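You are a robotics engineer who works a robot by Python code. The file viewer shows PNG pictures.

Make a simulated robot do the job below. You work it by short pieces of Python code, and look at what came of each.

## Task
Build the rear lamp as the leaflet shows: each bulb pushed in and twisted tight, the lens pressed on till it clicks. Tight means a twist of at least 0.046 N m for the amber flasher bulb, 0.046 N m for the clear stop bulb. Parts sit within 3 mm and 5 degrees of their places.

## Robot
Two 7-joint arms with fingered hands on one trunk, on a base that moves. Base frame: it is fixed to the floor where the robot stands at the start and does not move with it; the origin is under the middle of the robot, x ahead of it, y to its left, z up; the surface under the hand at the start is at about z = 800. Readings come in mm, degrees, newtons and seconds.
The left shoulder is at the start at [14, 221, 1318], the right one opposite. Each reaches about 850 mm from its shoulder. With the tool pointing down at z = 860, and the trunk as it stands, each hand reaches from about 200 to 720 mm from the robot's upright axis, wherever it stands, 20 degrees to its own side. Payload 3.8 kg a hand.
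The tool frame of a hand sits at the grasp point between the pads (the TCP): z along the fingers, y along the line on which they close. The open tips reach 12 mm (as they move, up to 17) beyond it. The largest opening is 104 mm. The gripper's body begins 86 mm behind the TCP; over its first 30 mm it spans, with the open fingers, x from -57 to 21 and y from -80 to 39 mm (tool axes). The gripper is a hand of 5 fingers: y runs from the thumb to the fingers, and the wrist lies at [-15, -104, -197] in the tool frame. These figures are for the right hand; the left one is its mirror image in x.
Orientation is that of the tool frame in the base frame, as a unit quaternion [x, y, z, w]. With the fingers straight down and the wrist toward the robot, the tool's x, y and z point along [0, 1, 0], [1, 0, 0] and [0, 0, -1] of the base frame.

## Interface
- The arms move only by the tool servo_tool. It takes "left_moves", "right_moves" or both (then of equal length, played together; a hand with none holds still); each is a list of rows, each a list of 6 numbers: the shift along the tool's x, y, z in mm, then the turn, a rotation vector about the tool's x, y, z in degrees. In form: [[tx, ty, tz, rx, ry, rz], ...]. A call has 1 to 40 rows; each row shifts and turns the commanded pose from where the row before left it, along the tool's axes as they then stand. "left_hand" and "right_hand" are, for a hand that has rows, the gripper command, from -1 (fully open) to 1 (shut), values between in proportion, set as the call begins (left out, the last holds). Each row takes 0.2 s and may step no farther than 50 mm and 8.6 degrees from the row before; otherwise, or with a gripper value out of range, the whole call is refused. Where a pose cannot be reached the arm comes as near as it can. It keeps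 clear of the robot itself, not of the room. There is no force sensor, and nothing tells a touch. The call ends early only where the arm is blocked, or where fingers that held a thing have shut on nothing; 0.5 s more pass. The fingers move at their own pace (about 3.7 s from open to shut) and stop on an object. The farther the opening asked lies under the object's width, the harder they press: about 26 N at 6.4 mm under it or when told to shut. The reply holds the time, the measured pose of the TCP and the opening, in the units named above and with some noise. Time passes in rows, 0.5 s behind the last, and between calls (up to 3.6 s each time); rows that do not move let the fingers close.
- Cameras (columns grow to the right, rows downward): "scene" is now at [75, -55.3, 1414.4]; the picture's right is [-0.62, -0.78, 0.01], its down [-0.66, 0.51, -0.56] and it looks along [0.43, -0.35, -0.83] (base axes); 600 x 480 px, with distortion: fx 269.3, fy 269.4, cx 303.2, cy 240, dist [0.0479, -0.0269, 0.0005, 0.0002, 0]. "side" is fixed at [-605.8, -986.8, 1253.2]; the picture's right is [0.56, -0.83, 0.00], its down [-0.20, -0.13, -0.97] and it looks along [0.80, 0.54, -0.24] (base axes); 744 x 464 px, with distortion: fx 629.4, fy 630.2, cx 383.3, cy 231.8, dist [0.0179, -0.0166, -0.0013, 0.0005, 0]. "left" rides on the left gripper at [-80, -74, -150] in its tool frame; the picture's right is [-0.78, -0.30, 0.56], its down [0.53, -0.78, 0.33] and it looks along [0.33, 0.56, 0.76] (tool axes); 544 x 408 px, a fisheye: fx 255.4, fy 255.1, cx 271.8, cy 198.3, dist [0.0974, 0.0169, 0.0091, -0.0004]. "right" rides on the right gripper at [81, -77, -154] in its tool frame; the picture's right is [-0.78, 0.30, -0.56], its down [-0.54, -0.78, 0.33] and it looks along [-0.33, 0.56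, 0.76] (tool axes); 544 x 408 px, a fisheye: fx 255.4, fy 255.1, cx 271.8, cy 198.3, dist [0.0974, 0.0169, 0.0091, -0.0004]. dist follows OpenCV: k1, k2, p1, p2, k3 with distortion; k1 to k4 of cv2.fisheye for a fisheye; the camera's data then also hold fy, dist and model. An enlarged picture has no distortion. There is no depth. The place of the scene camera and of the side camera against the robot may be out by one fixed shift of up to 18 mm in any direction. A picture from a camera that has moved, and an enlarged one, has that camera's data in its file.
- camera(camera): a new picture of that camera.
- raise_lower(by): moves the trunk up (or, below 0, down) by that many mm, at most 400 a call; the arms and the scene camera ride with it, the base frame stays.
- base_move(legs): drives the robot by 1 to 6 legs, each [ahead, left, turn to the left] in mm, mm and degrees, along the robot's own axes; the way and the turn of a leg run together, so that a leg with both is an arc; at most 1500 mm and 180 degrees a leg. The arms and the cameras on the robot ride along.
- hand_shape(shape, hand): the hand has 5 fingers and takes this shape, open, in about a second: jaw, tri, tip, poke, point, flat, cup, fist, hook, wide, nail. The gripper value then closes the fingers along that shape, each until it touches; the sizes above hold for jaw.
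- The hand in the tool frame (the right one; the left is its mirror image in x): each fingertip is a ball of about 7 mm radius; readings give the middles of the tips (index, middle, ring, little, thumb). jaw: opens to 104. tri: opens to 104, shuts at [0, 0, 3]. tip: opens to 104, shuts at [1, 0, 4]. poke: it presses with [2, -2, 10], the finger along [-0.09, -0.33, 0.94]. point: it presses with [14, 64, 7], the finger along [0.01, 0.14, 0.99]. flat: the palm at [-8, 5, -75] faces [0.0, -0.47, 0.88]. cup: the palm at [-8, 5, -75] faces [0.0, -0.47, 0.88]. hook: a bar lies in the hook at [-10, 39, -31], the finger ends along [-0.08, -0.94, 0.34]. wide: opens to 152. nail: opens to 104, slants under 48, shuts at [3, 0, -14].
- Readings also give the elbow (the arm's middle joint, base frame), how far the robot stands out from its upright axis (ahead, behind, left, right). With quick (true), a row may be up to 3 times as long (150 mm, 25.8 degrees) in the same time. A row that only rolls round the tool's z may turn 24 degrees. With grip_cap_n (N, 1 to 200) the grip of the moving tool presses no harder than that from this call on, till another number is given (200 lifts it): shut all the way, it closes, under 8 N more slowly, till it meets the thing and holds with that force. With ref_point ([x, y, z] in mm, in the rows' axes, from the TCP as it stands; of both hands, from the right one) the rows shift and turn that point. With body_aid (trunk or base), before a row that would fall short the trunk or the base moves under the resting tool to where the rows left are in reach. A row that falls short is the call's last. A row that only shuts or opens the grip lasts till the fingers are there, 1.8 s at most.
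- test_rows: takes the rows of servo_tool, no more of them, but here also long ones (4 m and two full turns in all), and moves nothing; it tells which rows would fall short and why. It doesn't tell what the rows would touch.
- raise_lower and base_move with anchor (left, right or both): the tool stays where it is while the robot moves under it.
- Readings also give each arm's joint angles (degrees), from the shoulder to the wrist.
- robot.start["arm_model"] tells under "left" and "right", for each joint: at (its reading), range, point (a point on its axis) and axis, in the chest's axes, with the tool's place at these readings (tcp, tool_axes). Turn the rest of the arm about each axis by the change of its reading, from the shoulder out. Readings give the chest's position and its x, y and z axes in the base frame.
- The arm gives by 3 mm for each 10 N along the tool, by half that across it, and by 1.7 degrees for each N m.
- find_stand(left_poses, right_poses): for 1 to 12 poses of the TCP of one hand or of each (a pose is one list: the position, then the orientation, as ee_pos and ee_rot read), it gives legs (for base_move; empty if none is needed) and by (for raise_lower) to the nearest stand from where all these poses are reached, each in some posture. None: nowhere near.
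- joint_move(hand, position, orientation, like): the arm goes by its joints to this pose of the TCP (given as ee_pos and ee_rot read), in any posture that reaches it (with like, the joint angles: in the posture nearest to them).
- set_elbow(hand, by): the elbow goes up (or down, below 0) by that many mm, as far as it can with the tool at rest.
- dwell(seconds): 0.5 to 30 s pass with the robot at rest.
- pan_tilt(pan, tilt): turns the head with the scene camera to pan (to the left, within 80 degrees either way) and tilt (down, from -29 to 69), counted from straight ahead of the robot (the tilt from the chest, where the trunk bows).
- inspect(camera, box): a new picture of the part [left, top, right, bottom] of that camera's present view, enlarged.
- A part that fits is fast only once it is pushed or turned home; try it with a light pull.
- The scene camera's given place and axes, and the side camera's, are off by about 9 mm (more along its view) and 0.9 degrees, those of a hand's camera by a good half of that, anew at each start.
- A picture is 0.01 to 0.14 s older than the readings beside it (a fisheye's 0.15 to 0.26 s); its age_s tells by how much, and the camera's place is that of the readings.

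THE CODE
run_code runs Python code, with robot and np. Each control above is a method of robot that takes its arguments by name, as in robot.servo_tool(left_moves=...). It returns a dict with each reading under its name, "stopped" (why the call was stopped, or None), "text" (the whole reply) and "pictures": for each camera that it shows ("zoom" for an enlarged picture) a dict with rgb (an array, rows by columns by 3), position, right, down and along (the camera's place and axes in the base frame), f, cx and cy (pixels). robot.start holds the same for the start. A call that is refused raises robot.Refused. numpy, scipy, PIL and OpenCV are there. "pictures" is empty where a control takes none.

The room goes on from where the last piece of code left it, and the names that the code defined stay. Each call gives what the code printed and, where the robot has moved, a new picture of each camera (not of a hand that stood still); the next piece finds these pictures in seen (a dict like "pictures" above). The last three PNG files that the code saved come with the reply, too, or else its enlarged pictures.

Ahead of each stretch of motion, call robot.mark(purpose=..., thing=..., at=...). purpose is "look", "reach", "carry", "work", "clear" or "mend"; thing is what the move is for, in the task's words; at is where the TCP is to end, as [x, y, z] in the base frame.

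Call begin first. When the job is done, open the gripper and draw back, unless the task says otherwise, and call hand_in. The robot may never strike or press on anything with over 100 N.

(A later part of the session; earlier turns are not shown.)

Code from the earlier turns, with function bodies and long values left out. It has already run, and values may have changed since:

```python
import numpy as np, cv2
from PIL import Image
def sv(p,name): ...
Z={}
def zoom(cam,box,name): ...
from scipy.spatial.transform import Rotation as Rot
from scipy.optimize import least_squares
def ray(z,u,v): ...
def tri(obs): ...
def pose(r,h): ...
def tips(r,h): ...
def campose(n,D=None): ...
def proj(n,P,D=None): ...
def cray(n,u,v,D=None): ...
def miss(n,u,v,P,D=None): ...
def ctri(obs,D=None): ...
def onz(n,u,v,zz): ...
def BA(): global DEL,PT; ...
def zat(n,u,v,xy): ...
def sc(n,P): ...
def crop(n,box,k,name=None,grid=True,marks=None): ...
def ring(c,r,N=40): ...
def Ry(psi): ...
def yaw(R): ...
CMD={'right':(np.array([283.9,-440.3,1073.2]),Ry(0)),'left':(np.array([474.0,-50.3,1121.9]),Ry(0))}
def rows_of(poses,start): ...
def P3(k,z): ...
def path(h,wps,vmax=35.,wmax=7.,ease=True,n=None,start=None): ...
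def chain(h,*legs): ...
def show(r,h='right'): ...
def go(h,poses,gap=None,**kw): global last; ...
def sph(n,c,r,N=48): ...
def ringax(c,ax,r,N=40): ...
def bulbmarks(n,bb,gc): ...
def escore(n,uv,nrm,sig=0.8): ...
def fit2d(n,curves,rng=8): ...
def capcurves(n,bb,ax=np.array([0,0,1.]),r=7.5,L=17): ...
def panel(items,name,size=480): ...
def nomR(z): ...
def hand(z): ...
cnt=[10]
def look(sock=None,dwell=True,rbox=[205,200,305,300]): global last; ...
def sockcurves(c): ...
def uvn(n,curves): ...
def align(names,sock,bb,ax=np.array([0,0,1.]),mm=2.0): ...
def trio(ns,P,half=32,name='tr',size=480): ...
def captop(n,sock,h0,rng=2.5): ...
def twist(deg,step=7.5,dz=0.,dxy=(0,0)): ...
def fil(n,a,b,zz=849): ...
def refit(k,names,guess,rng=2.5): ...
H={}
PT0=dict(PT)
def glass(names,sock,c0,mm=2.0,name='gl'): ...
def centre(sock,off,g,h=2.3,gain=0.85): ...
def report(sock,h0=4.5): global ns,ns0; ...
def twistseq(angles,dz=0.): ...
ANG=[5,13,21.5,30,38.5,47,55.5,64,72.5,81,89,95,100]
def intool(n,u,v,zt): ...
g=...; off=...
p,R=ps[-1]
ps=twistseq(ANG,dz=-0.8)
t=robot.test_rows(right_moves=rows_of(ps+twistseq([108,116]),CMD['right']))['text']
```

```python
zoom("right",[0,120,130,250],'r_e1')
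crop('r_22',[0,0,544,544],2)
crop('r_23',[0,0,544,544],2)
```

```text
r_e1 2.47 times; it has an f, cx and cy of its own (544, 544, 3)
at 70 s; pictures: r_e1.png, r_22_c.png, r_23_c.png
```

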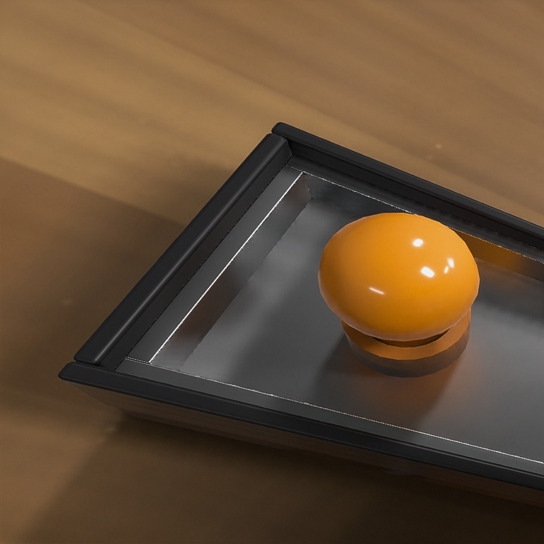

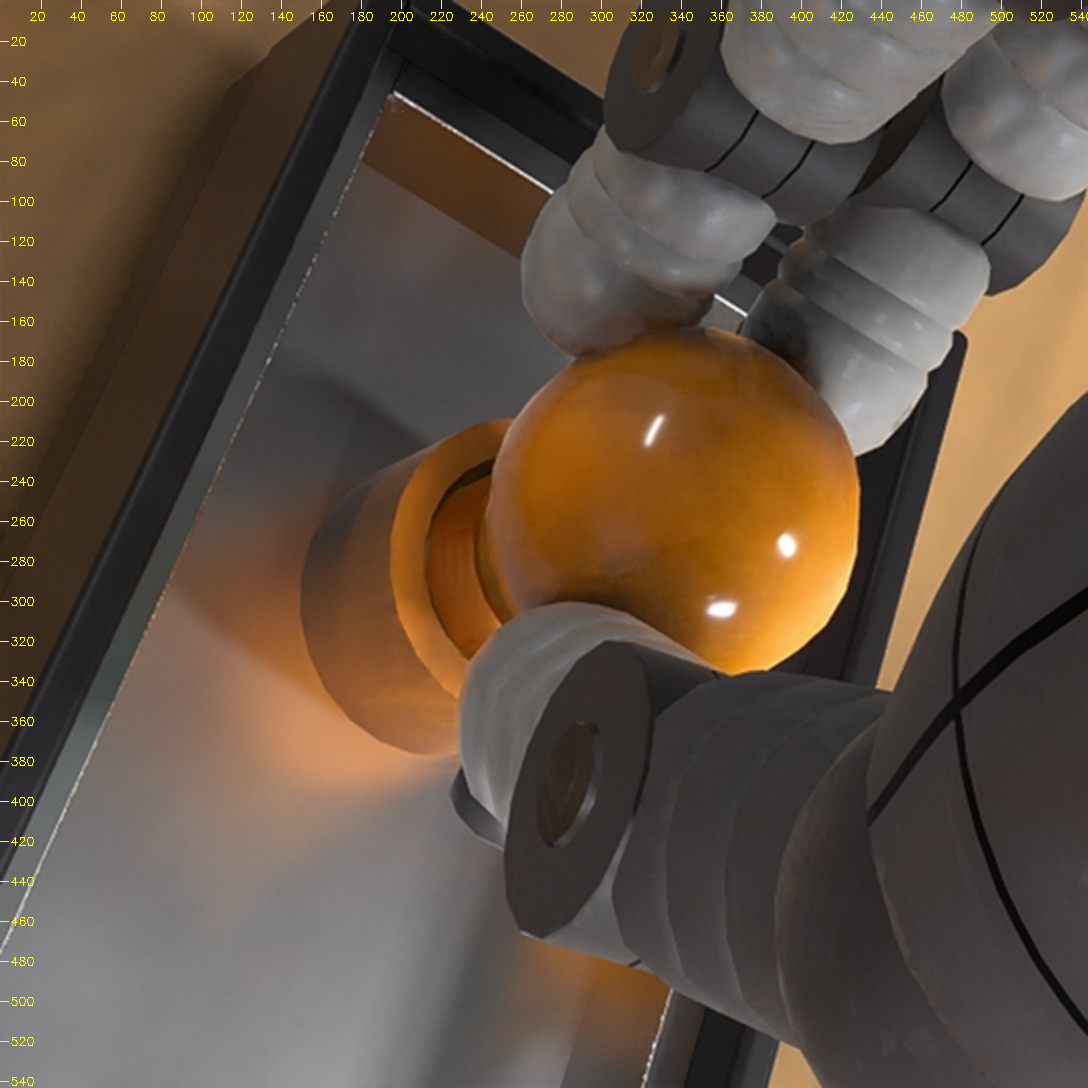

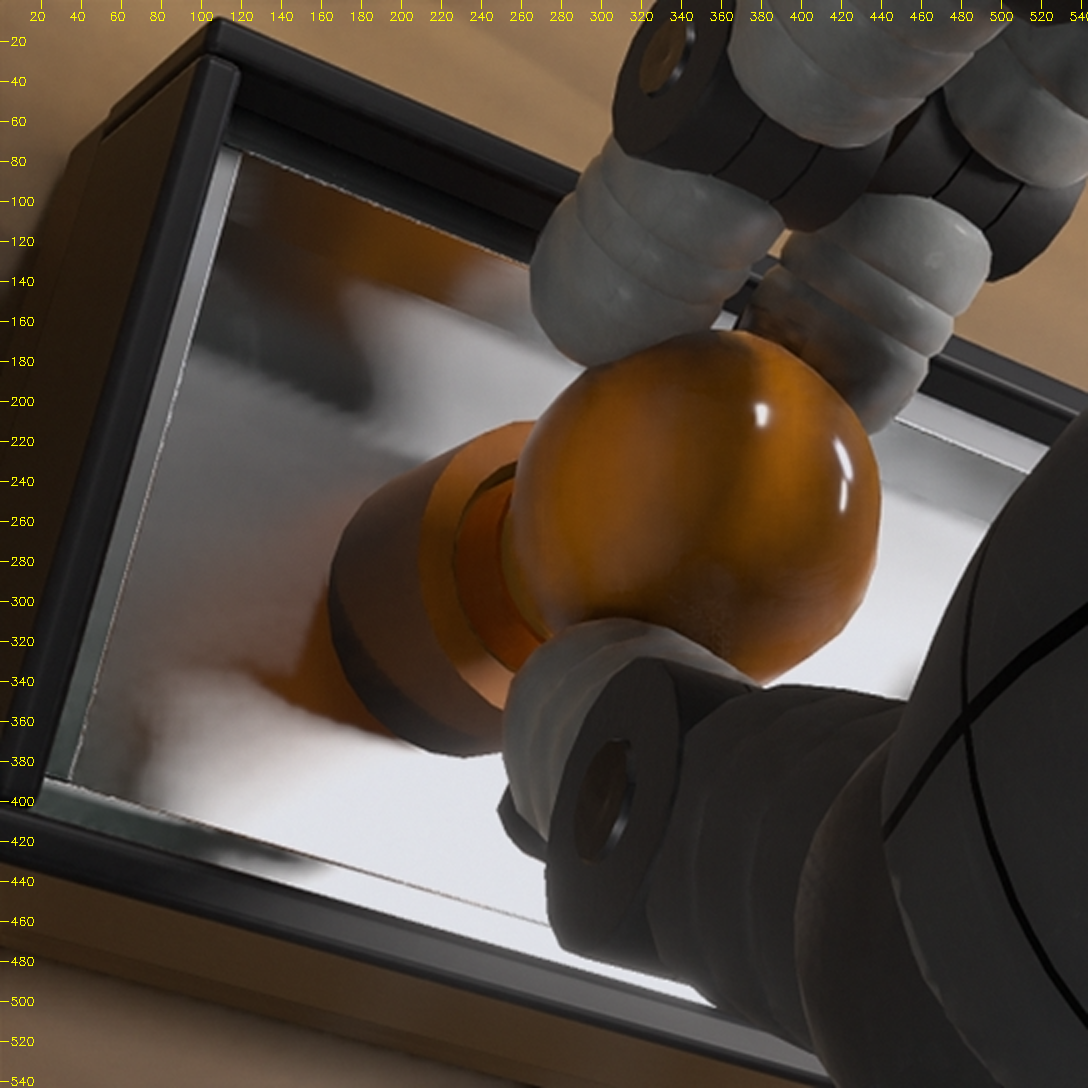

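```python
A0=np.array([428.47,-49.96,827.2]);a,_=fit2d('r_23',sockcurves(A0),3/sc('r_23',A0));print(a)
e1=np.array([np.cos(np.radians(75)),np.sin(np.radians(75)),0]);e2=np.array([e1[1],-e1[0],0])
def hl(P): return np.array([(P-A0)@e1+62,(P-A0)@e2,P[2]])
for nm,uv in [('far outer',(200,51)),('far inner',(200,68)),('near inner',(200,464)),('near outer',(200,486)),('end outer',(50,200)),('end inner',(70,200))]:
    print(nm,hl(onz('r_23',uv[0]-a[0],uv[1]-a[1],830)))
for w in (27.2,):
    o,d=cray('r_23',200-a[0],88-a[1]);t=(w-(o-A0)@e2)/(d@e2);print('ledge',hl(o+t*d))
LC=np.mean([PT0[k] for k in ['rFL','rFR','rNR','rNL','lFL','lFR','lNR','lNL']],0);print(LC)
d=(PT0['lFL']+PT0['lFR']-PT0['lNL']-PT0['lNR']);print(np.degrees(np.arctan2(d[1],d[0])),np.linalg.norm(d)/2,np.linalg.norm(PT0['rFL']-PT0['rFR']),np.linalg.norm(PT0['rNL']-PT0['rNR']))
zoom("side",[365,270,489,347],'d_l2');zoom("scene",[310,175,400,255],'s_l2')
p,R=CMD['right']
seq=[(p+[0,0,45],R),([LC[0],LC[1],890],Ry(-90)),([LC[0],LC[1],830],Ry(-90)),([LC[0],LC[1],910],Ry(-90)),([411,-112,910],Ry(-21)),([411,-112,845],Ry(-21))]
print(robot.test_rows(right_moves=rows_of(seq,CMD['right']))['text'])
```

```text
[11.23  3.73]
far outer [ 83.96  29.96 830.  ]
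far inner [ 83.31  27.24 830.  ]
near inner [ 70.06 -28.31 830.  ]
near outer [ 69.41 -31.02 830.  ]
end outer [ 99.97  -0.48 830.  ]
end inner [ 97.28   0.48 830.  ]
ledge [ 80.24  27.2  824.06]
[ 340.82 -424.95  841.43]
-0.326531911869393 191.86295851057474 53.21760388537815 53.396177068286136
d_l2 6.00 times; it has an f, cx and cy of its own (462, 744, 3)
s_l2 6.00 times; it has an f, cx and cy of its own (479, 600, 3)
every row is in reach
right fingertips at the last pose, as now bent (base frame): [[425.0, -110.0, 842.0], [422.0, -126.0, 841.0], [398.0, -135.0, 910.0], [392.0, -145.0, 915.0], [394.0, -107.0, 842.0]]
at 70 s; pictures: scene, side, d_l2.png, s_l2.png
```

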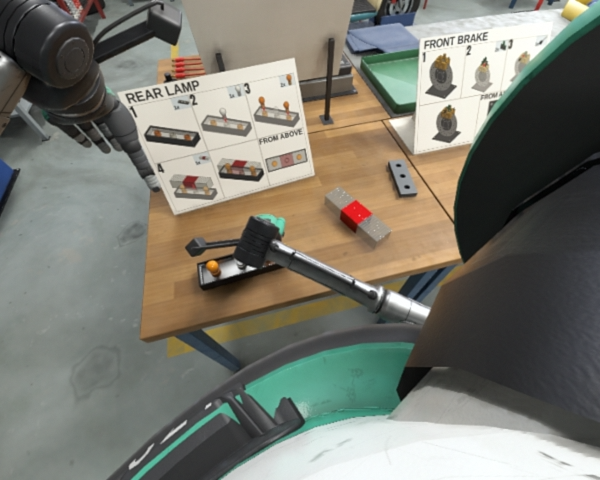

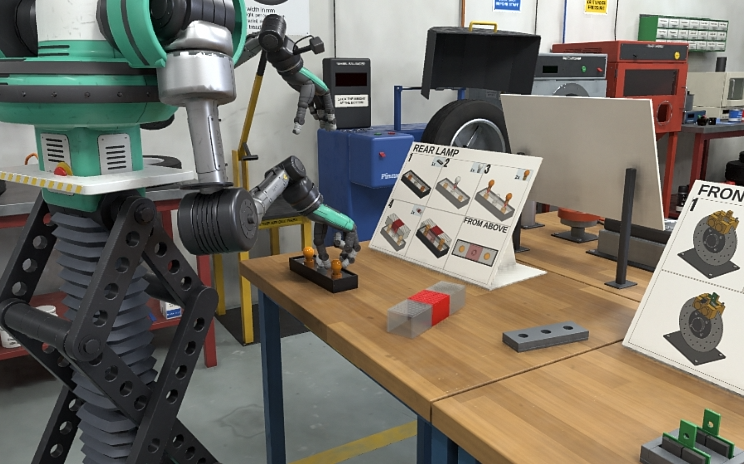

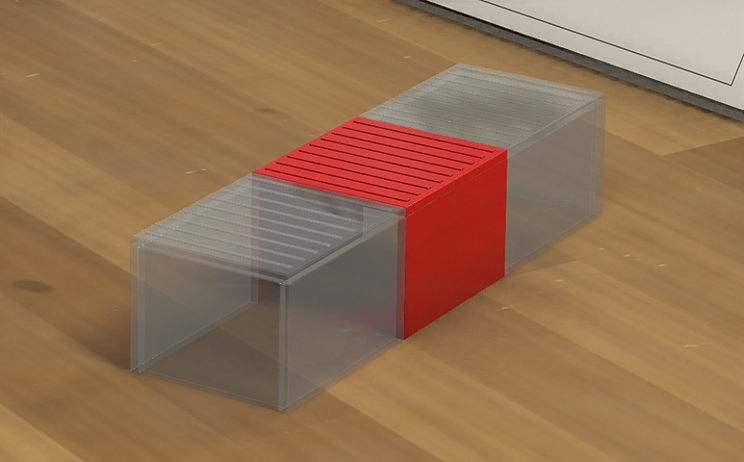

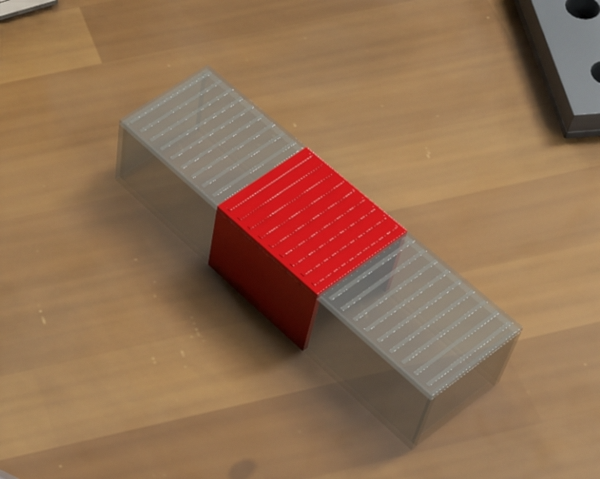

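```python
p,R=CMD['right'];PL=-90.3
tg=np.array([LC[0]-0.5,LC[1]+0.3,832.])
ps=[(p,R),(p,R),(p+[0,0,1],R),(p+[0,0,4],R),(p+[0,0,15],R),(p+[0,0,33],R)]
ps+=path('right',[(p+[-5,-35,48],Ry(-41)),(tg+[8,80,70],Ry(-76)),(tg+[0,16,58],Ry(-88))],vmax=42,wmax=8.2,ease=False,start=ps[-1])
ps+=[(tg+[0,2,43],Ry(PL)),(tg+[0,0,27],Ry(PL)),(tg+[0,0,13],Ry(PL)),(tg+[0,0,4],Ry(PL)),(tg,Ry(PL))]
t=robot.test_rows(right_moves=rows_of(ps,CMD['right']))['text'];print(len(ps),t)
if t.startswith('every row'):
    robot.mark(purpose="clear",thing="second amber flasher bulb",at=[float(a) for a in p+[0,0,1]])
    go('right',ps[2:3],gap=76)
    robot.mark(purpose="reach",thing="lens",at=[float(a) for a in tg])
    go('right',ps[3:])
    zoom("side",[365,260,489,337],'d_l3');zoom("right",[170,130,370,330],'r_l3')
    zoom("scene",[190,215,290,295],'s_h4')
    zoom("side",[262,225,386,302],'d_h4')
    zoom("left",[350,220,495,345],'l_h4')
    sv(Z['d_l3'],'x1.png')
```

```text
18 every row is in reach
right fingertips at the last pose, as now bent (base frame): [[348.0, -438.0, 830.0], [332.0, -441.0, 828.0], [315.0, -421.0, 897.0], [303.0, -419.0, 902.0], [340.0, -408.0, 829.0]]
t 70.4 stopped None | pos [ 388.5 -171.1  848.8] err [-1.02 -1.63 -0.07] yaw -32.9 roterr [-0.02 -0.18  0.13] gap 21.0
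 tips [[8.8, 14.5, 4.1], [-7.8, 17.8, 3.8], [-24.4, -4.1, -65.1], [-37.3, -6.0, -69.5], [-0.1, -22.3, 3.1]] 
 joints [-7.6, 11.7, -23.9, 110.7, -25.0, -79.4, 60.0] elbow [-2.7, -269.1, 1032.6] chest [-25.7, 0.1, 1318.9]
t 74.3 stopped None | pos [ 340.1 -425.3  831.7] err [-0.22 -0.65 -0.3 ] yaw -90.2 roterr [0.   0.   0.07] gap 77.0
 tips [[8.1, 45.3, 3.9], [-9.3, 45.0, 4.1], [-25.0, -7.0, -55.5], [-35.9, -8.8, -62.3], [-0.8, -45.7, 3.1]] 
 joints [-8.3, 12.1, 7.8, 102.3, -23.7, -90.9, 83.5] elbow [-1.5, -285.6, 1033.2] chest [-24.8, 0.2, 1319.6]
d_l3 6.00 times; it has an f, cx and cy of its own (462, 744, 3)
r_l3 2.46 times; it has an f, cx and cy of its own (544, 544, 3)
s_h4 6.00 times; it has an f, cx and cy of its own (479, 600, 3)
d_h4 6.00 times; it has an f, cx and cy of its own (462, 744, 3)
l_h4 2.53 times; it has an f, cx and cy of its own (544, 544, 3)
at 74 s; pictures: scene, right, side, d_h4.png, l_h4.png, x1.png
```

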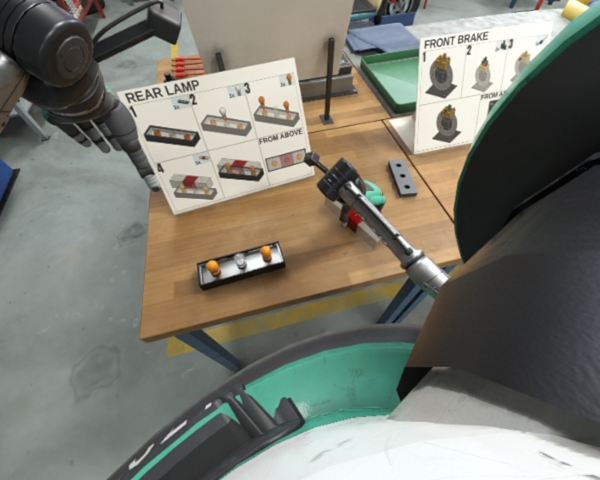

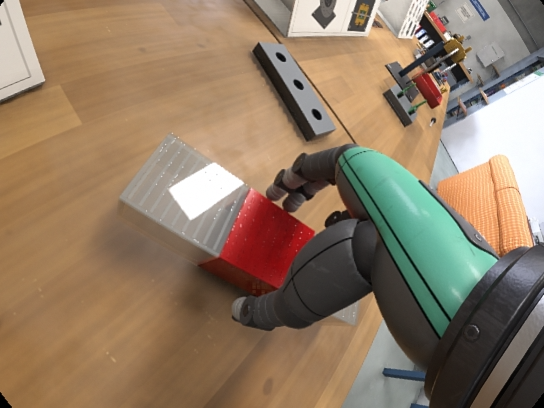

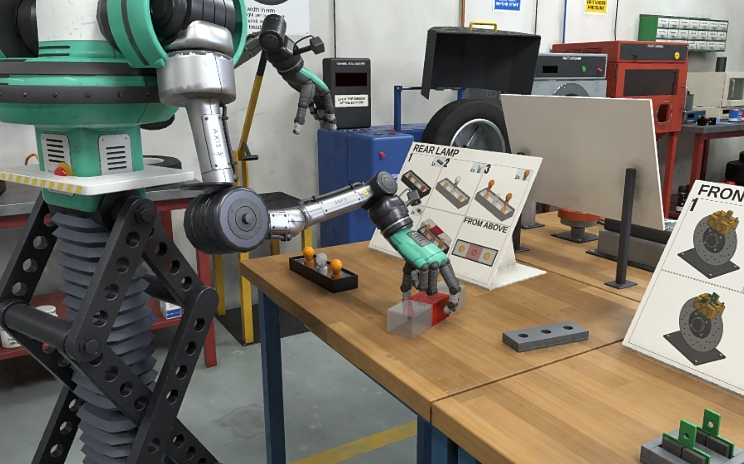

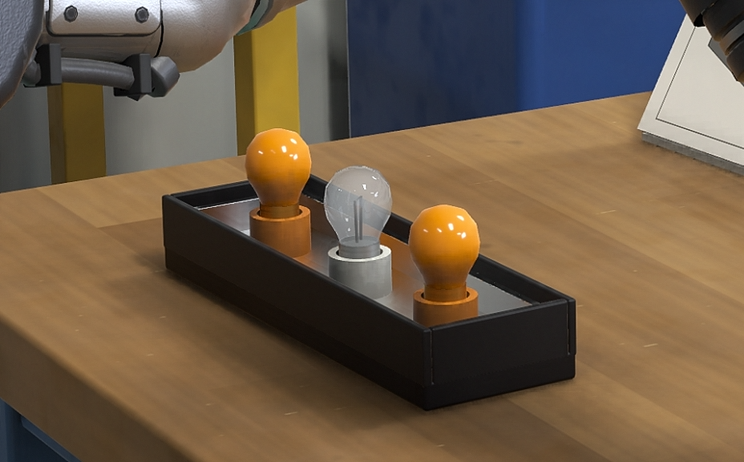

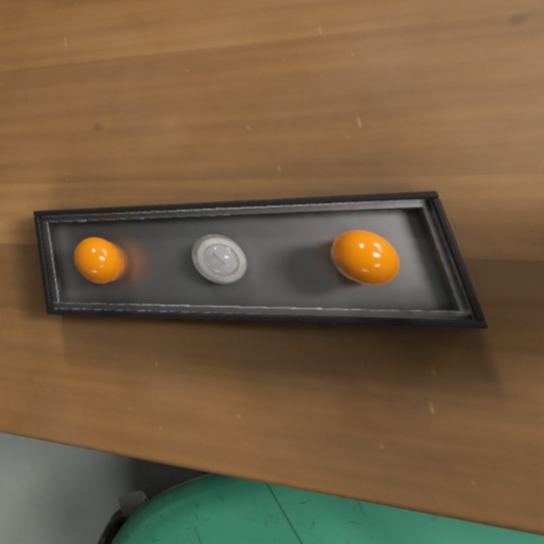

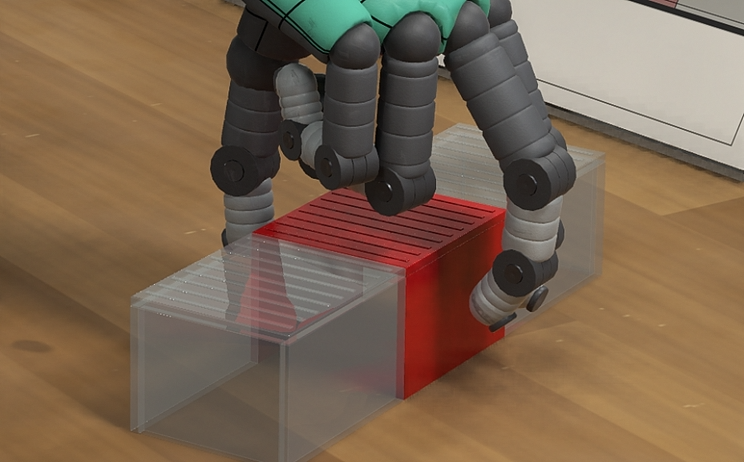

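```python
go('right',[CMD['right']],gap=0,grip_cap_n=22)
def Rz(a): return Rot.from_euler('z',a,degrees=True)
HLOC={'FL':[99.8,-30.5,0],'FR':[-99.8,-30.5,0],'NR':[-99.8,30.5,0],'NL':[99.8,30.5,0]}
c={'FL':onz('l_h4',34,211,830),'FR':onz('l_h4',437,191,830),'NR':onz('l_h4',487,328,830),'NL':onz('l_h4',47,314,830)}
print(c);HC=np.mean(list(c.values()),0);d=c['FL']+c['NL']-c['FR']-c['NR'];HA=np.degrees(np.arctan2(d[1],d[0]));print(HC,HA)
for k,s in zip('AMB',(62,0,-62)):
    gq=HC+Rz(HA).apply([s,0,-2.8]);H[k]=refit(k,['s_h4','d_h4'],gq,1.5)
d=H['A']-H['B'];print(np.degrees(np.arctan2(d[1],d[0])))
def seg(a,b,N=30): return np.linspace(a,b,N)
def rect(c,R,hx,hy,z=0):
    P=[c+R.apply([sx*hx,sy*hy,z]) for sx,sy in ((1,-1),(-1,-1),(-1,1),(1,1))]
    return [seg(P[i],P[(i+1)%4],40 if i%2==0 else 14) for i in range(4)]
crop('s_h4',[30,130,590,460],2,marks=[(s,(0,255,0)) for s in rect(HC,Rz(HA),99.8,30.5)])
crop('d_h4',[140,110,600,420],2,marks=[(s,(0,255,0)) for s in rect(HC,Rz(HA),99.8,30.5)])
zoom("side",[365,260,489,337],'d_l4')
```

```text
t 76.2 stopped None | pos [ 340.2 -425.5  831.7] err [-0.12 -0.85 -0.3 ] yaw -90.2 roterr [0.   0.   0.07] gap 44.9
 tips [[9.2, 29.7, 4.4], [-7.3, 30.7, 4.6], [-24.7, -7.0, -60.0], [-36.4, -6.6, -65.5], [-0.2, -34.3, 2.5]] 
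 joints [-8.3, 12.1, 7.9, 102.3, -23.7, -90.9, 83.5] elbow [-1.5, -285.6, 1033.2] chest [-24.8, 0.1, 1319.6]
{'FL': array([474.25, -31.45, 830.  ]), 'FR': array([ 403.36, -217.46,  830.  ]), 'NR': array([ 346.2 , -195.14,  830.  ]), 'NL': array([417.19,  -9.02, 830.  ])}
[ 410.25 -113.27  830.  ] 69.12971493202176
A [432.6  -54.97 827.14] [0.2, 0.2]
M [ 410.3  -112.92  827.16] [0.2, 0.2]
B [ 388.06 -170.89  827.16] [0.2, 0.2]
68.98219830596518
d_l4 6.00 times; it has an f, cx and cy of its own (462, 744, 3)
at 76 s; pictures: scene, right, side, s_h4_c.png, d_h4_c.png, d_l4.png
```

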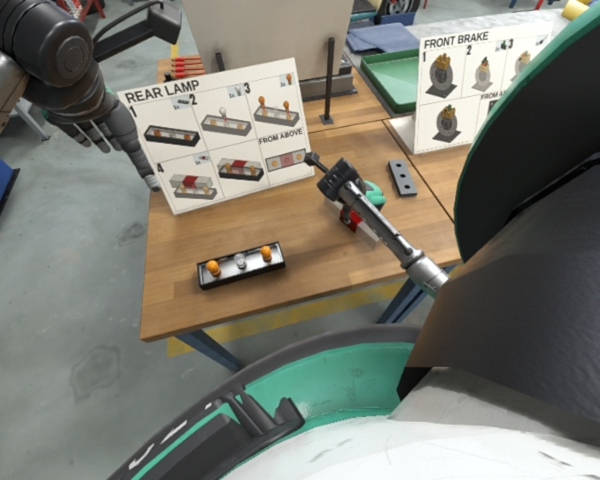

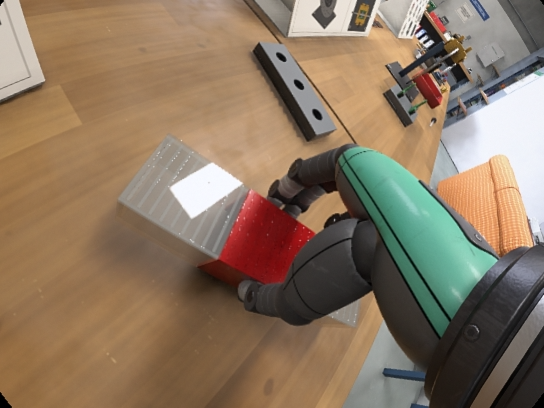

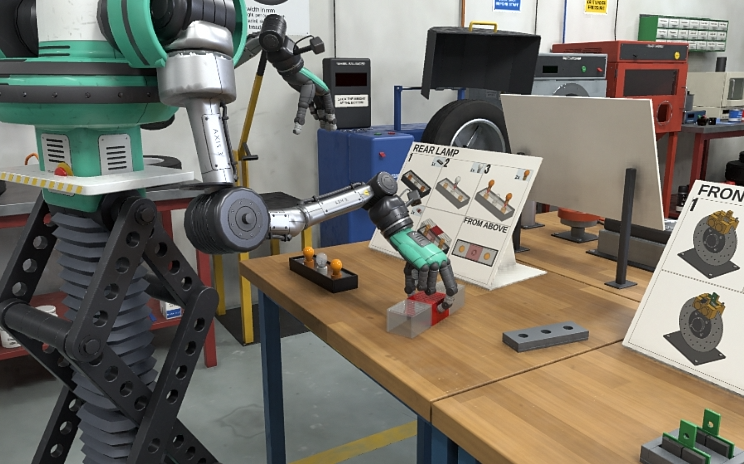

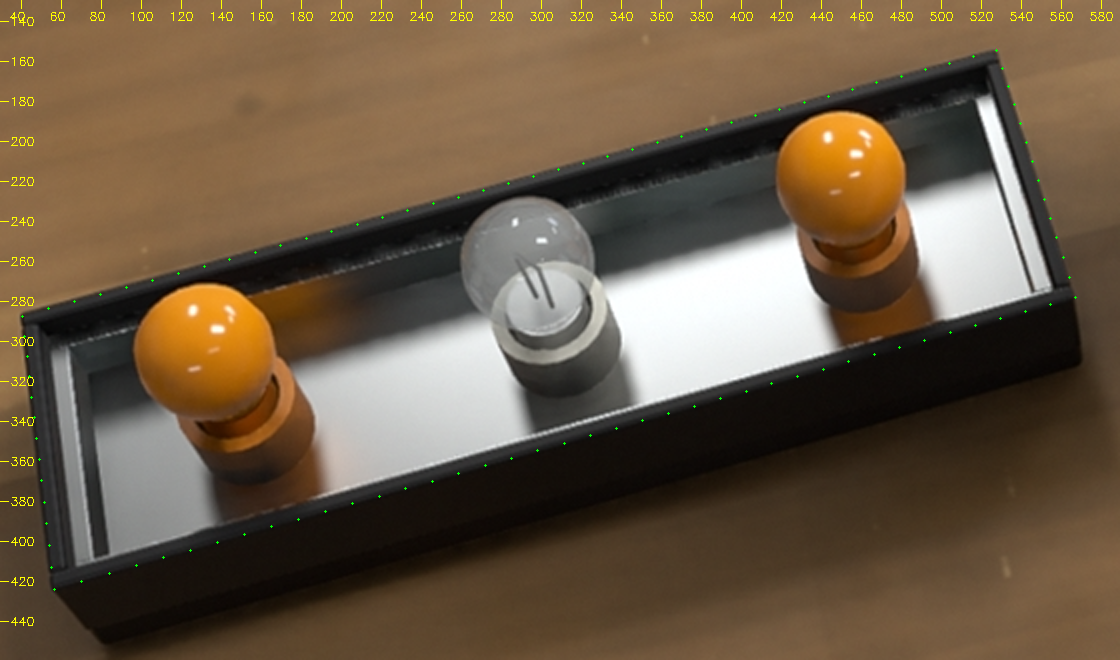

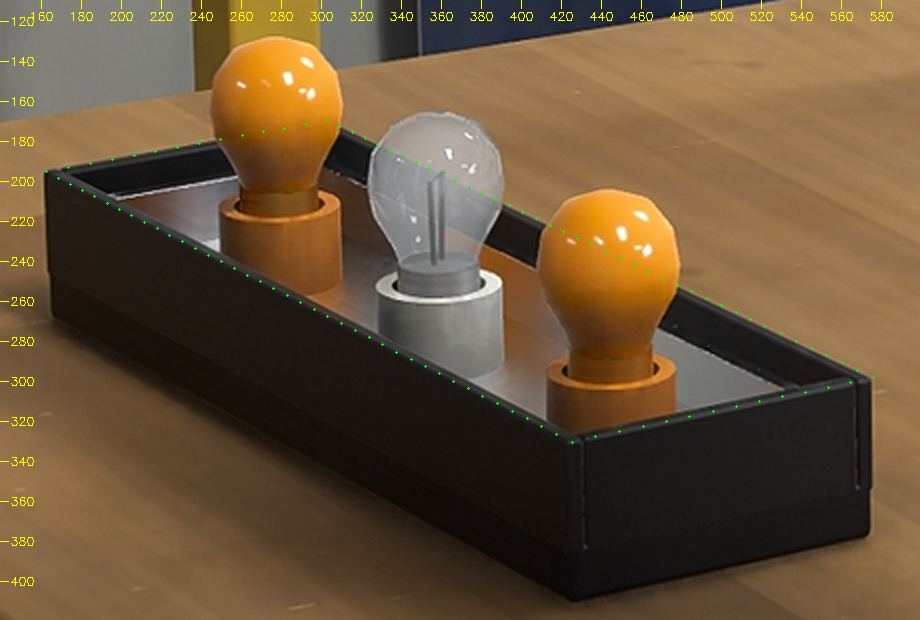

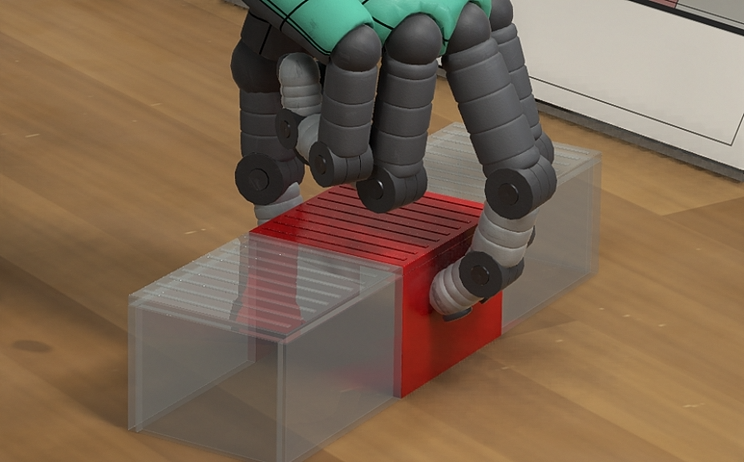

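```python
HC=np.array([410.3,-113.05,830.]);HA=69.05
for k in 'AMB': H[k][2]=827.2
PT.update(H)
p,R=CMD['right'];psi=HA-90
tg=np.array([HC[0]-0.7,HC[1]-0.3,904.])
robot.mark(purpose="carry",thing="lens",at=[float(tg[0]),float(tg[1]),855.])
up=[(p+[0,0,dz],R) for dz in (5,16,34)]
ps=up+path('right',[(p+[6,35,66],Ry(-82)),(tg+[-28,-125,6],Ry(-46)),(tg+[-6,-28,4],Ry(psi-5))],vmax=36,wmax=7.5,start=up[-1],ease=False)+[(tg+[-2,-8,2],Ry(psi-1.5)),(tg,Ry(psi))]
t=robot.test_rows(right_moves=rows_of(ps+[(tg+[0,0,-60],Ry(psi))],CMD['right']))['text'];print(len(ps),t)
def look2():
    global last
    last=robot.dwell(seconds=0.5)
    cnt[0]+=1;i=cnt[0];ns=['d_%d'%i,'r_%d'%i,'s_%d'%i,'l_%d'%i]
    for cam,box,n in zip(['side','right','scene','left'],[[262,217,386,294],[100,120,300,320],[188,213,290,295],[350,215,500,345]],ns):
        Z[n]=robot.inspect(camera=cam,box=box)['pictures']['zoom']
    print(ns);return ns
if t.startswith('every row'):
    go('right',ps);ns=look2()
    sv(Z[ns[0]],'x1.png');sv(Z[ns[2]],'x2.png');Image.fromarray(np.hstack([Z[ns[1]]['rgb'],Z[ns[3]]['rgb']])).save('x3.png')
```

```text
14 every row is in reach
right fingertips at the last pose, as now bent (base frame): [[441.0, -117.0, 840.0], [434.0, -133.0, 840.0], [394.0, -135.0, 905.0], [390.0, -145.0, 910.0], [378.0, -102.0, 841.0]]
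t 79.6 stopped None | pos [ 409.6 -112.7  903.5] err [ 0.    0.65 -0.5 ] yaw -21.0 roterr [ 0.04 -0.25 -0.08] gap 44.2
 tips [[9.2, 29.7, 4.4], [-9.5, 30.1, 3.7], [-25.0, -5.3, -65.3], [-36.9, -5.5, -70.1], [-0.2, -34.3, 2.5]] 
 joints [0.3, 12.0, -30.7, 114.5, -19.4, -85.2, 52.1] elbow [39.2, -266.7, 1028.7] chest [-24.7, 0.1, 1320.0]
['d_35', 'r_35', 's_35', 'l_35']
at 80 s; pictures: scene, right, side, x1.png, x2.png, x3.png
```

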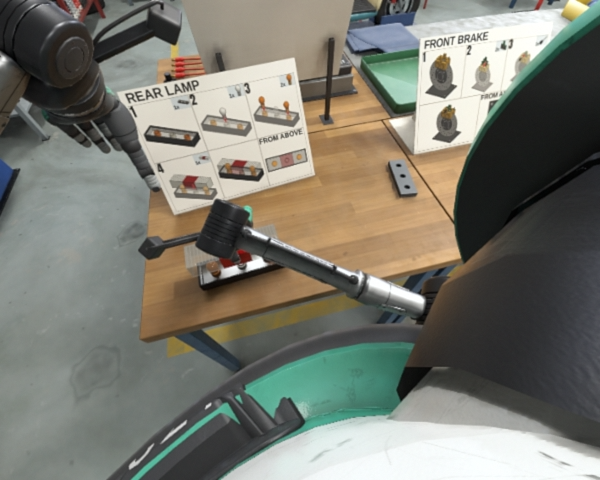

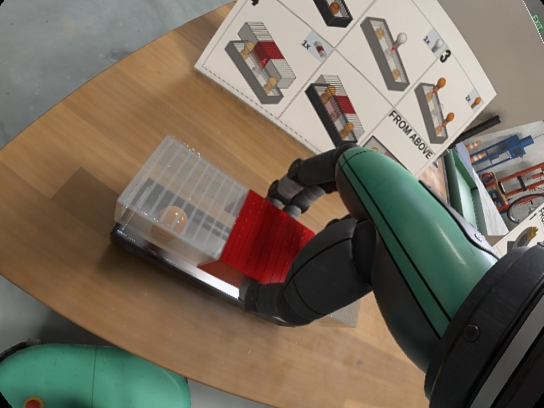

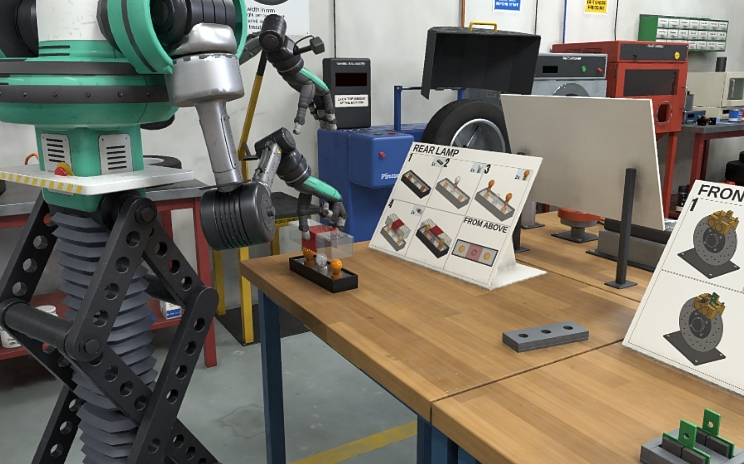

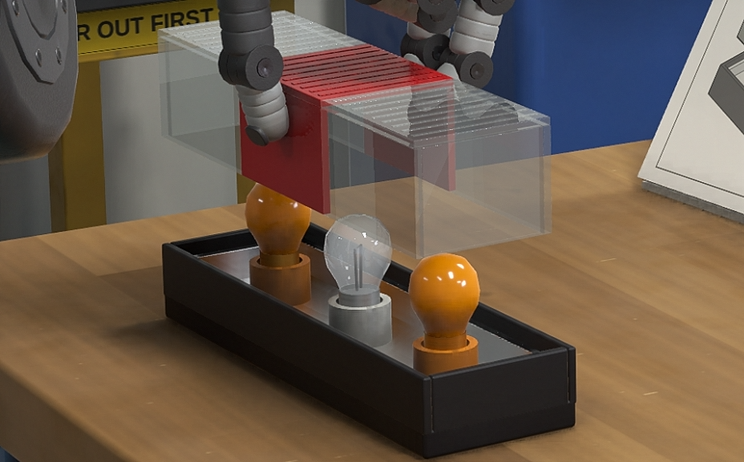

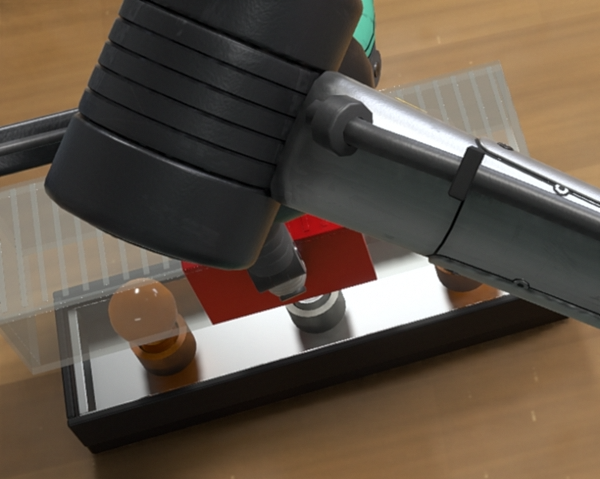

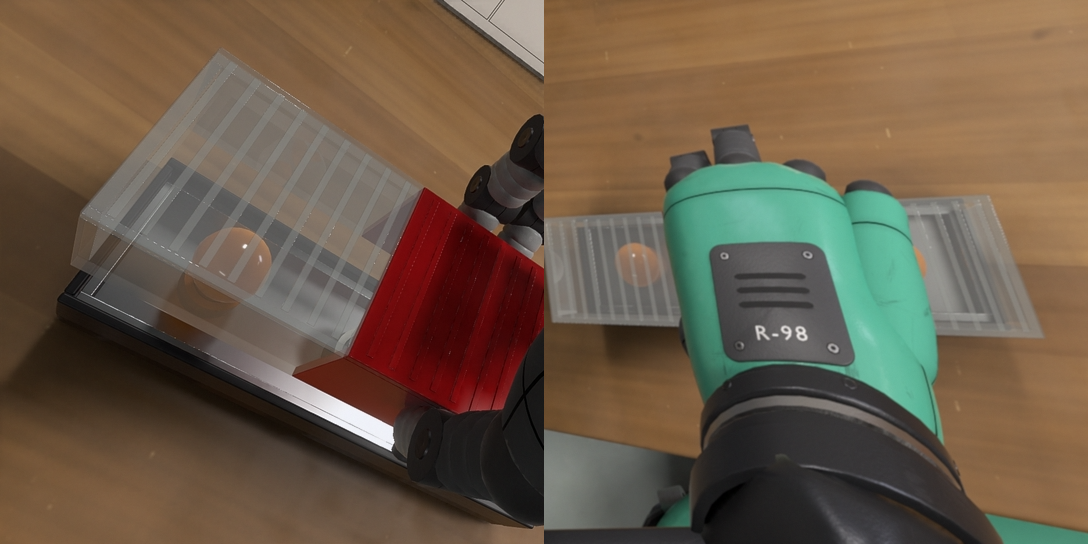

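```python
LX,LY,LZ,RX=95.9,26.7,41.3,30.9
def LP(s):
    x={'L':LX,'R':-LX,'l':RX,'r':-RX}[s[1]];return np.array([x,LY if s[0]=='N' else -LY,LZ if s[2]=='t' else 0.])
def HP(s):
    e=0 if s[2]=='t' else 0.4
    return HC+Rz(HA).apply([(99.7-e)*(1 if s[1]=='L' else -1),(30.5-e)*(1 if s[0]=='N' else -1),0 if s[2]=='t' else -29.3])
def lensfit(obs,hobs,z0):
    names=sorted({o[0] for o in obs})
    def f(x):
        R=Rz(HA)*Rot.from_rotvec(np.radians(x[3:6]));c=HC+Rz(HA).apply(x[:3]);sh=dict(zip(names,x[6:].reshape(-1,3)));res=[]
        for n,s,u,v in obs: res+=list(miss(n,u,v,c+R.apply(LP(s))+sh[n])/0.4)
        for n,s,u,v in hobs: res+=list(miss(n,u,v,HP(s)+sh[n])/0.4)
        for n in names: res+=list(sh[n]/{'d':.2,'s':.5,'l':.6,'r':1.5}[n[0]])
        return np.array(res)
    s=least_squares(f,np.r_[0,0,z0,0,0,0,np.zeros(3*len(names))],loss='soft_l1',f_scale=1.5);x=s.x
    print('lens in housing frame',x[:3],'rot',x[3:6],'sd',np.sqrt(np.diag(np.linalg.inv(s.jac.T@s.jac)))[:6]);print(dict(zip(names,x[6:].reshape(-1,3))))
    print([(o[0][0],o[1],round(float(e),1)) for o,e in zip(obs+hobs,np.linalg.norm(s.fun.reshape(-1,3),axis=1)*0.4)])
    return x[:6],dict(zip(names,x[6:].reshape(-1,3)))
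obs=[('d_35','NLt',157,30),('d_35','NLb',161,139),('d_35','FRt',550,118),('d_35','FRb',552,233),('d_35','NRt',415,141),('d_35','NRb',417,259),('d_35','Nrt',321,101),('d_35','Nrb',324,214),('d_35','Frt',454,79),('d_35','Frb',456,191),('d_35','Nlb',242,174),('d_35','FLt',283,11),
('s_35','FRt',500,64),('s_35','Nlb',214,324),('s_35','Nrb',376,279),('s_35','NLb',34,374),
('l_35','FRt',446,195),('l_35','NRt',500,337),('l_35','NLt',8,322),
('r_35','FLt',222,48),('r_35','NLt',80,213),('r_35','NLb',71,263),('r_35','Flt',425,187),('r_35','Nlt',347,357),('r_35','Nlb',293,375)]
hobs=[('s_35','NLb',93,452),('s_35','NLt',67,424),('r_35','NLt',56,298),('r_35','FLt',171,157),('l_35','FRt',414,198),('d_35','NLt',162,244),('d_35','FRt',576,347),('d_35','NRb',425,458)]
x,sh=lensfit(obs,hobs,42)
def lensmarks(x,s=0):
    R=Rz(HA)*Rot.from_rotvec(np.radians(x[3:6]));c=HC+Rz(HA).apply(x[:3])+s
    return [(q,(0,255,255)) for z in (0,LZ) for q in rect(c,R,LX,LY,z)]+[(q,(0,255,0)) for q in rect(HC+s,Rz(HA),99.7,30.5)]
crop('d_35',[140,0,600,462],2,marks=lensmarks(x,sh['d_35']))
crop('r_35',[30,30,544,544],2,marks=lensmarks(x,sh['r_35']))
```

```text
lens in housing frame [ 1.06  2.92 42.32] rot [-0.17 -0.66  0.27] sd [0.24 0.22 0.22 0.22 0.1  0.08]
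{'d_35': array([-0.04, -0.03, -0.06]), 'l_35': array([0.67, 0.4 , 0.01]), 'r_35': array([-0.32, -0.35,  0.62]), 's_35': array([0.49, 0.12, 0.06])}
[('d', 'NLt', 0.3), ('d', 'NLb', 1.4), ('d', 'FRt', 0.4), ('d', 'FRb', 0.5), ('d', 'NRt', 0.4), ('d', 'NRb', 0.3), ('d', 'Nrt', 0.2), ('d', 'Nrb', 0.2), ('d', 'Frt', 0.7), ('d', 'Frb', 0.8), ('d', 'Nlb', 0.2), ('d', 'FLt', 0.0), ('s', 'FRt', 1.0), ('s', 'Nlb', 0.3), ('s', 'Nrb', 0.5), ('s', 'NLb', 0.2), ('l', 'FRt', 0.6), ('l', 'NRt', 0.2), ('l', 'NLt', 0.3), ('r', 'FLt', 0.6), ('r', 'NLt', 0.2), ('r', 'NLb', 0.4), ('r', 'Flt', 0.3), ('r', 'Nlt', 0.7), ('r', 'Nlb', 0.1), ('s', 'NLb', 0.3), ('s', 'NLt', 0.4), ('r', 'NLt', 0.0), ('r', 'FLt', 0.6), ('l', 'FRt', 1.0), ('d', 'NLt', 0.3), ('d', 'FRt', 0.4), ('d', 'NRb', 0.7)]
at 80 s; pictures: d_35_c.png, r_35_c.png
```

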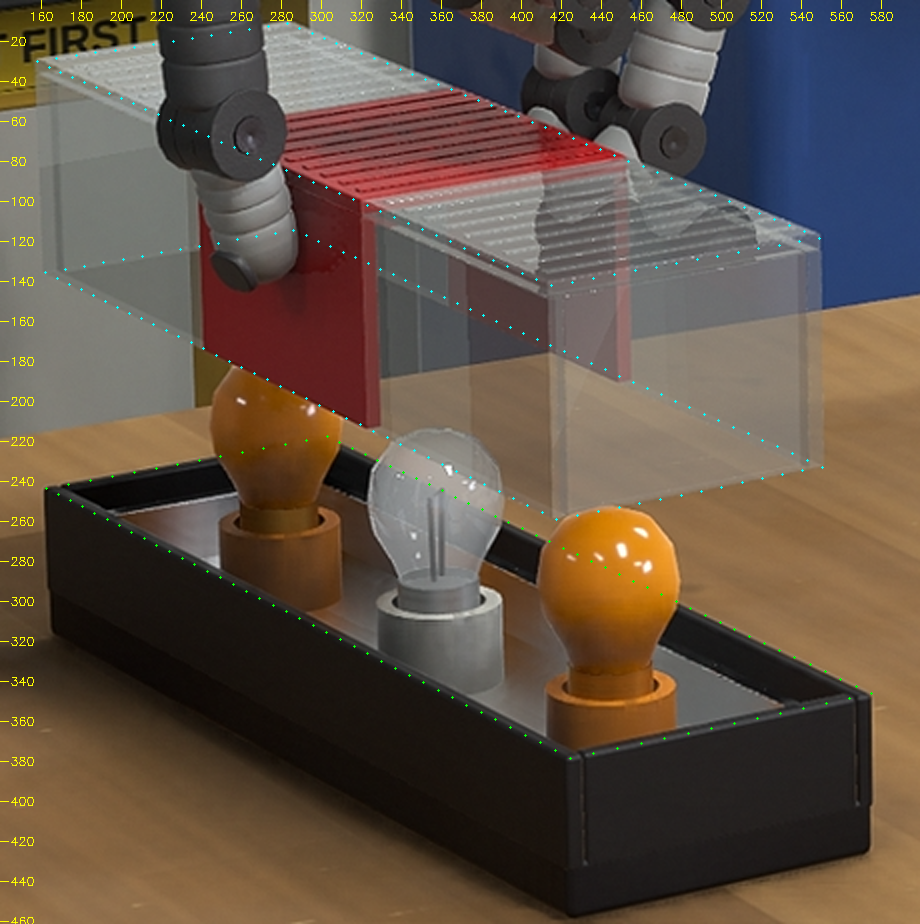

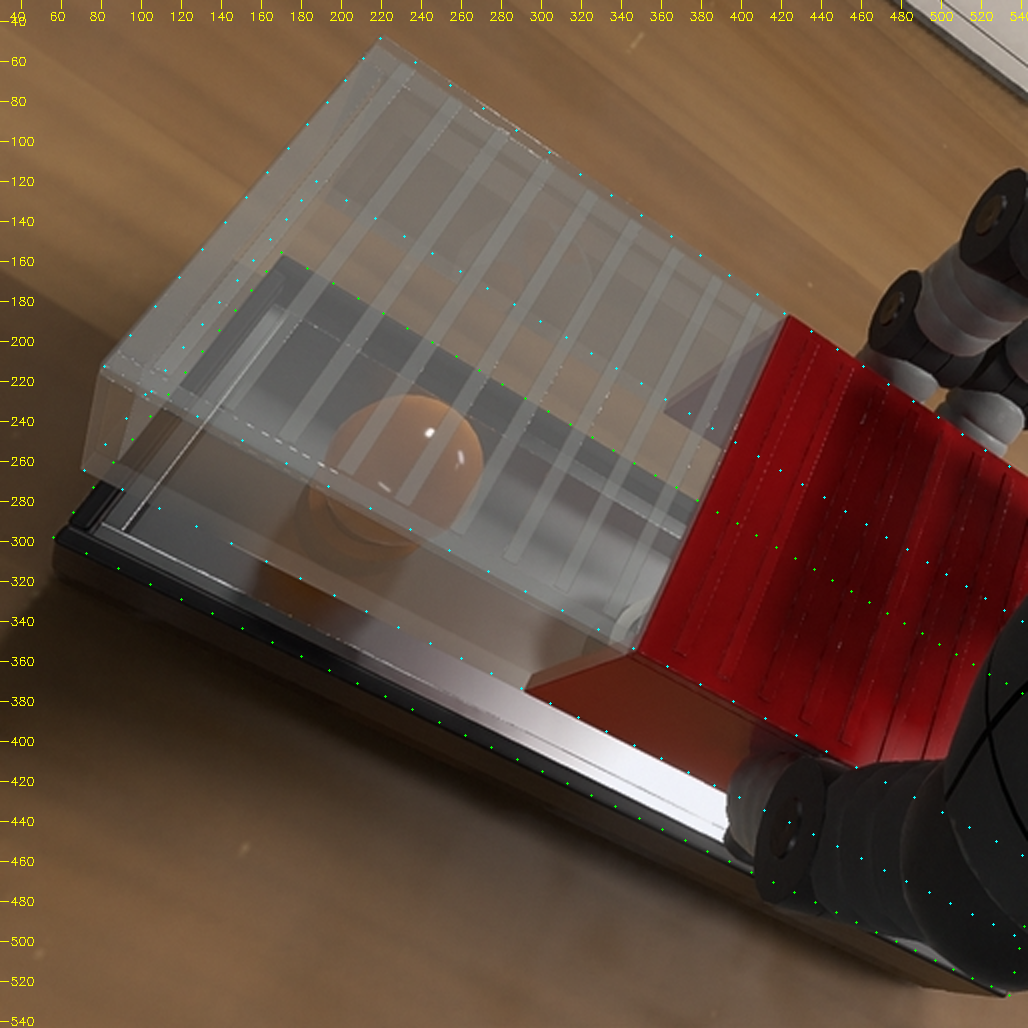

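```python
def lensmove(x,hs,fs):
    p,R=CMD['right'];c=HC+Rz(HA).apply(x[:3]);rv=-Rz(HA).apply(np.radians(x[3:6]));out=[]
    for h,f in zip(hs,fs):
        T=Rot.from_rotvec(rv*f);c2=HC+Rz(HA).apply([x[0]*(1-f),x[1]*(1-f),h]);out.append((c2+T.apply(p-c),T*R))
    return out
go('right',lensmove(x,[36,25,14,6,2.5],[.4,.8,1,1,1]))
ns=look2()
x0=np.array([0,0,2.7,0,0,0])
crop(ns[0],[140,100,600,462],2,marks=lensmarks(x0))
crop(ns[1],[30,30,544,544],2,marks=lensmarks(x0))
Image.fromarray(np.hstack([np.pad(Z[ns[2]]['rgb'],((0,65),(0,0),(0,0))),Z[ns[3]]['rgb']])).save('x3.png')
```

```text
t 81.5 stopped None | pos [ 411.5 -115.5  864.3] err [-0.65 -0.41  0.11] yaw -21.0 roterr [ 0.24 -0.33  0.19] gap 44.2
 tips [[9.2, 29.7, 4.4], [-9.5, 30.1, 3.7], [-25.0, -5.3, -65.3], [-36.9, -5.5, -70.1], [1.9, -33.4, 3.3]] 
 joints [-0.2, 12.8, -31.4, 108.3, -19.9, -79.3, 55.1] elbow [34.0, -270.0, 1032.3] chest [-25.7, 0.4, 1318.8]
['d_36', 'r_36', 's_36', 'l_36']
at 82 s; pictures: scene, right, side, d_36_c.png, r_36_c.png, x3.png
```

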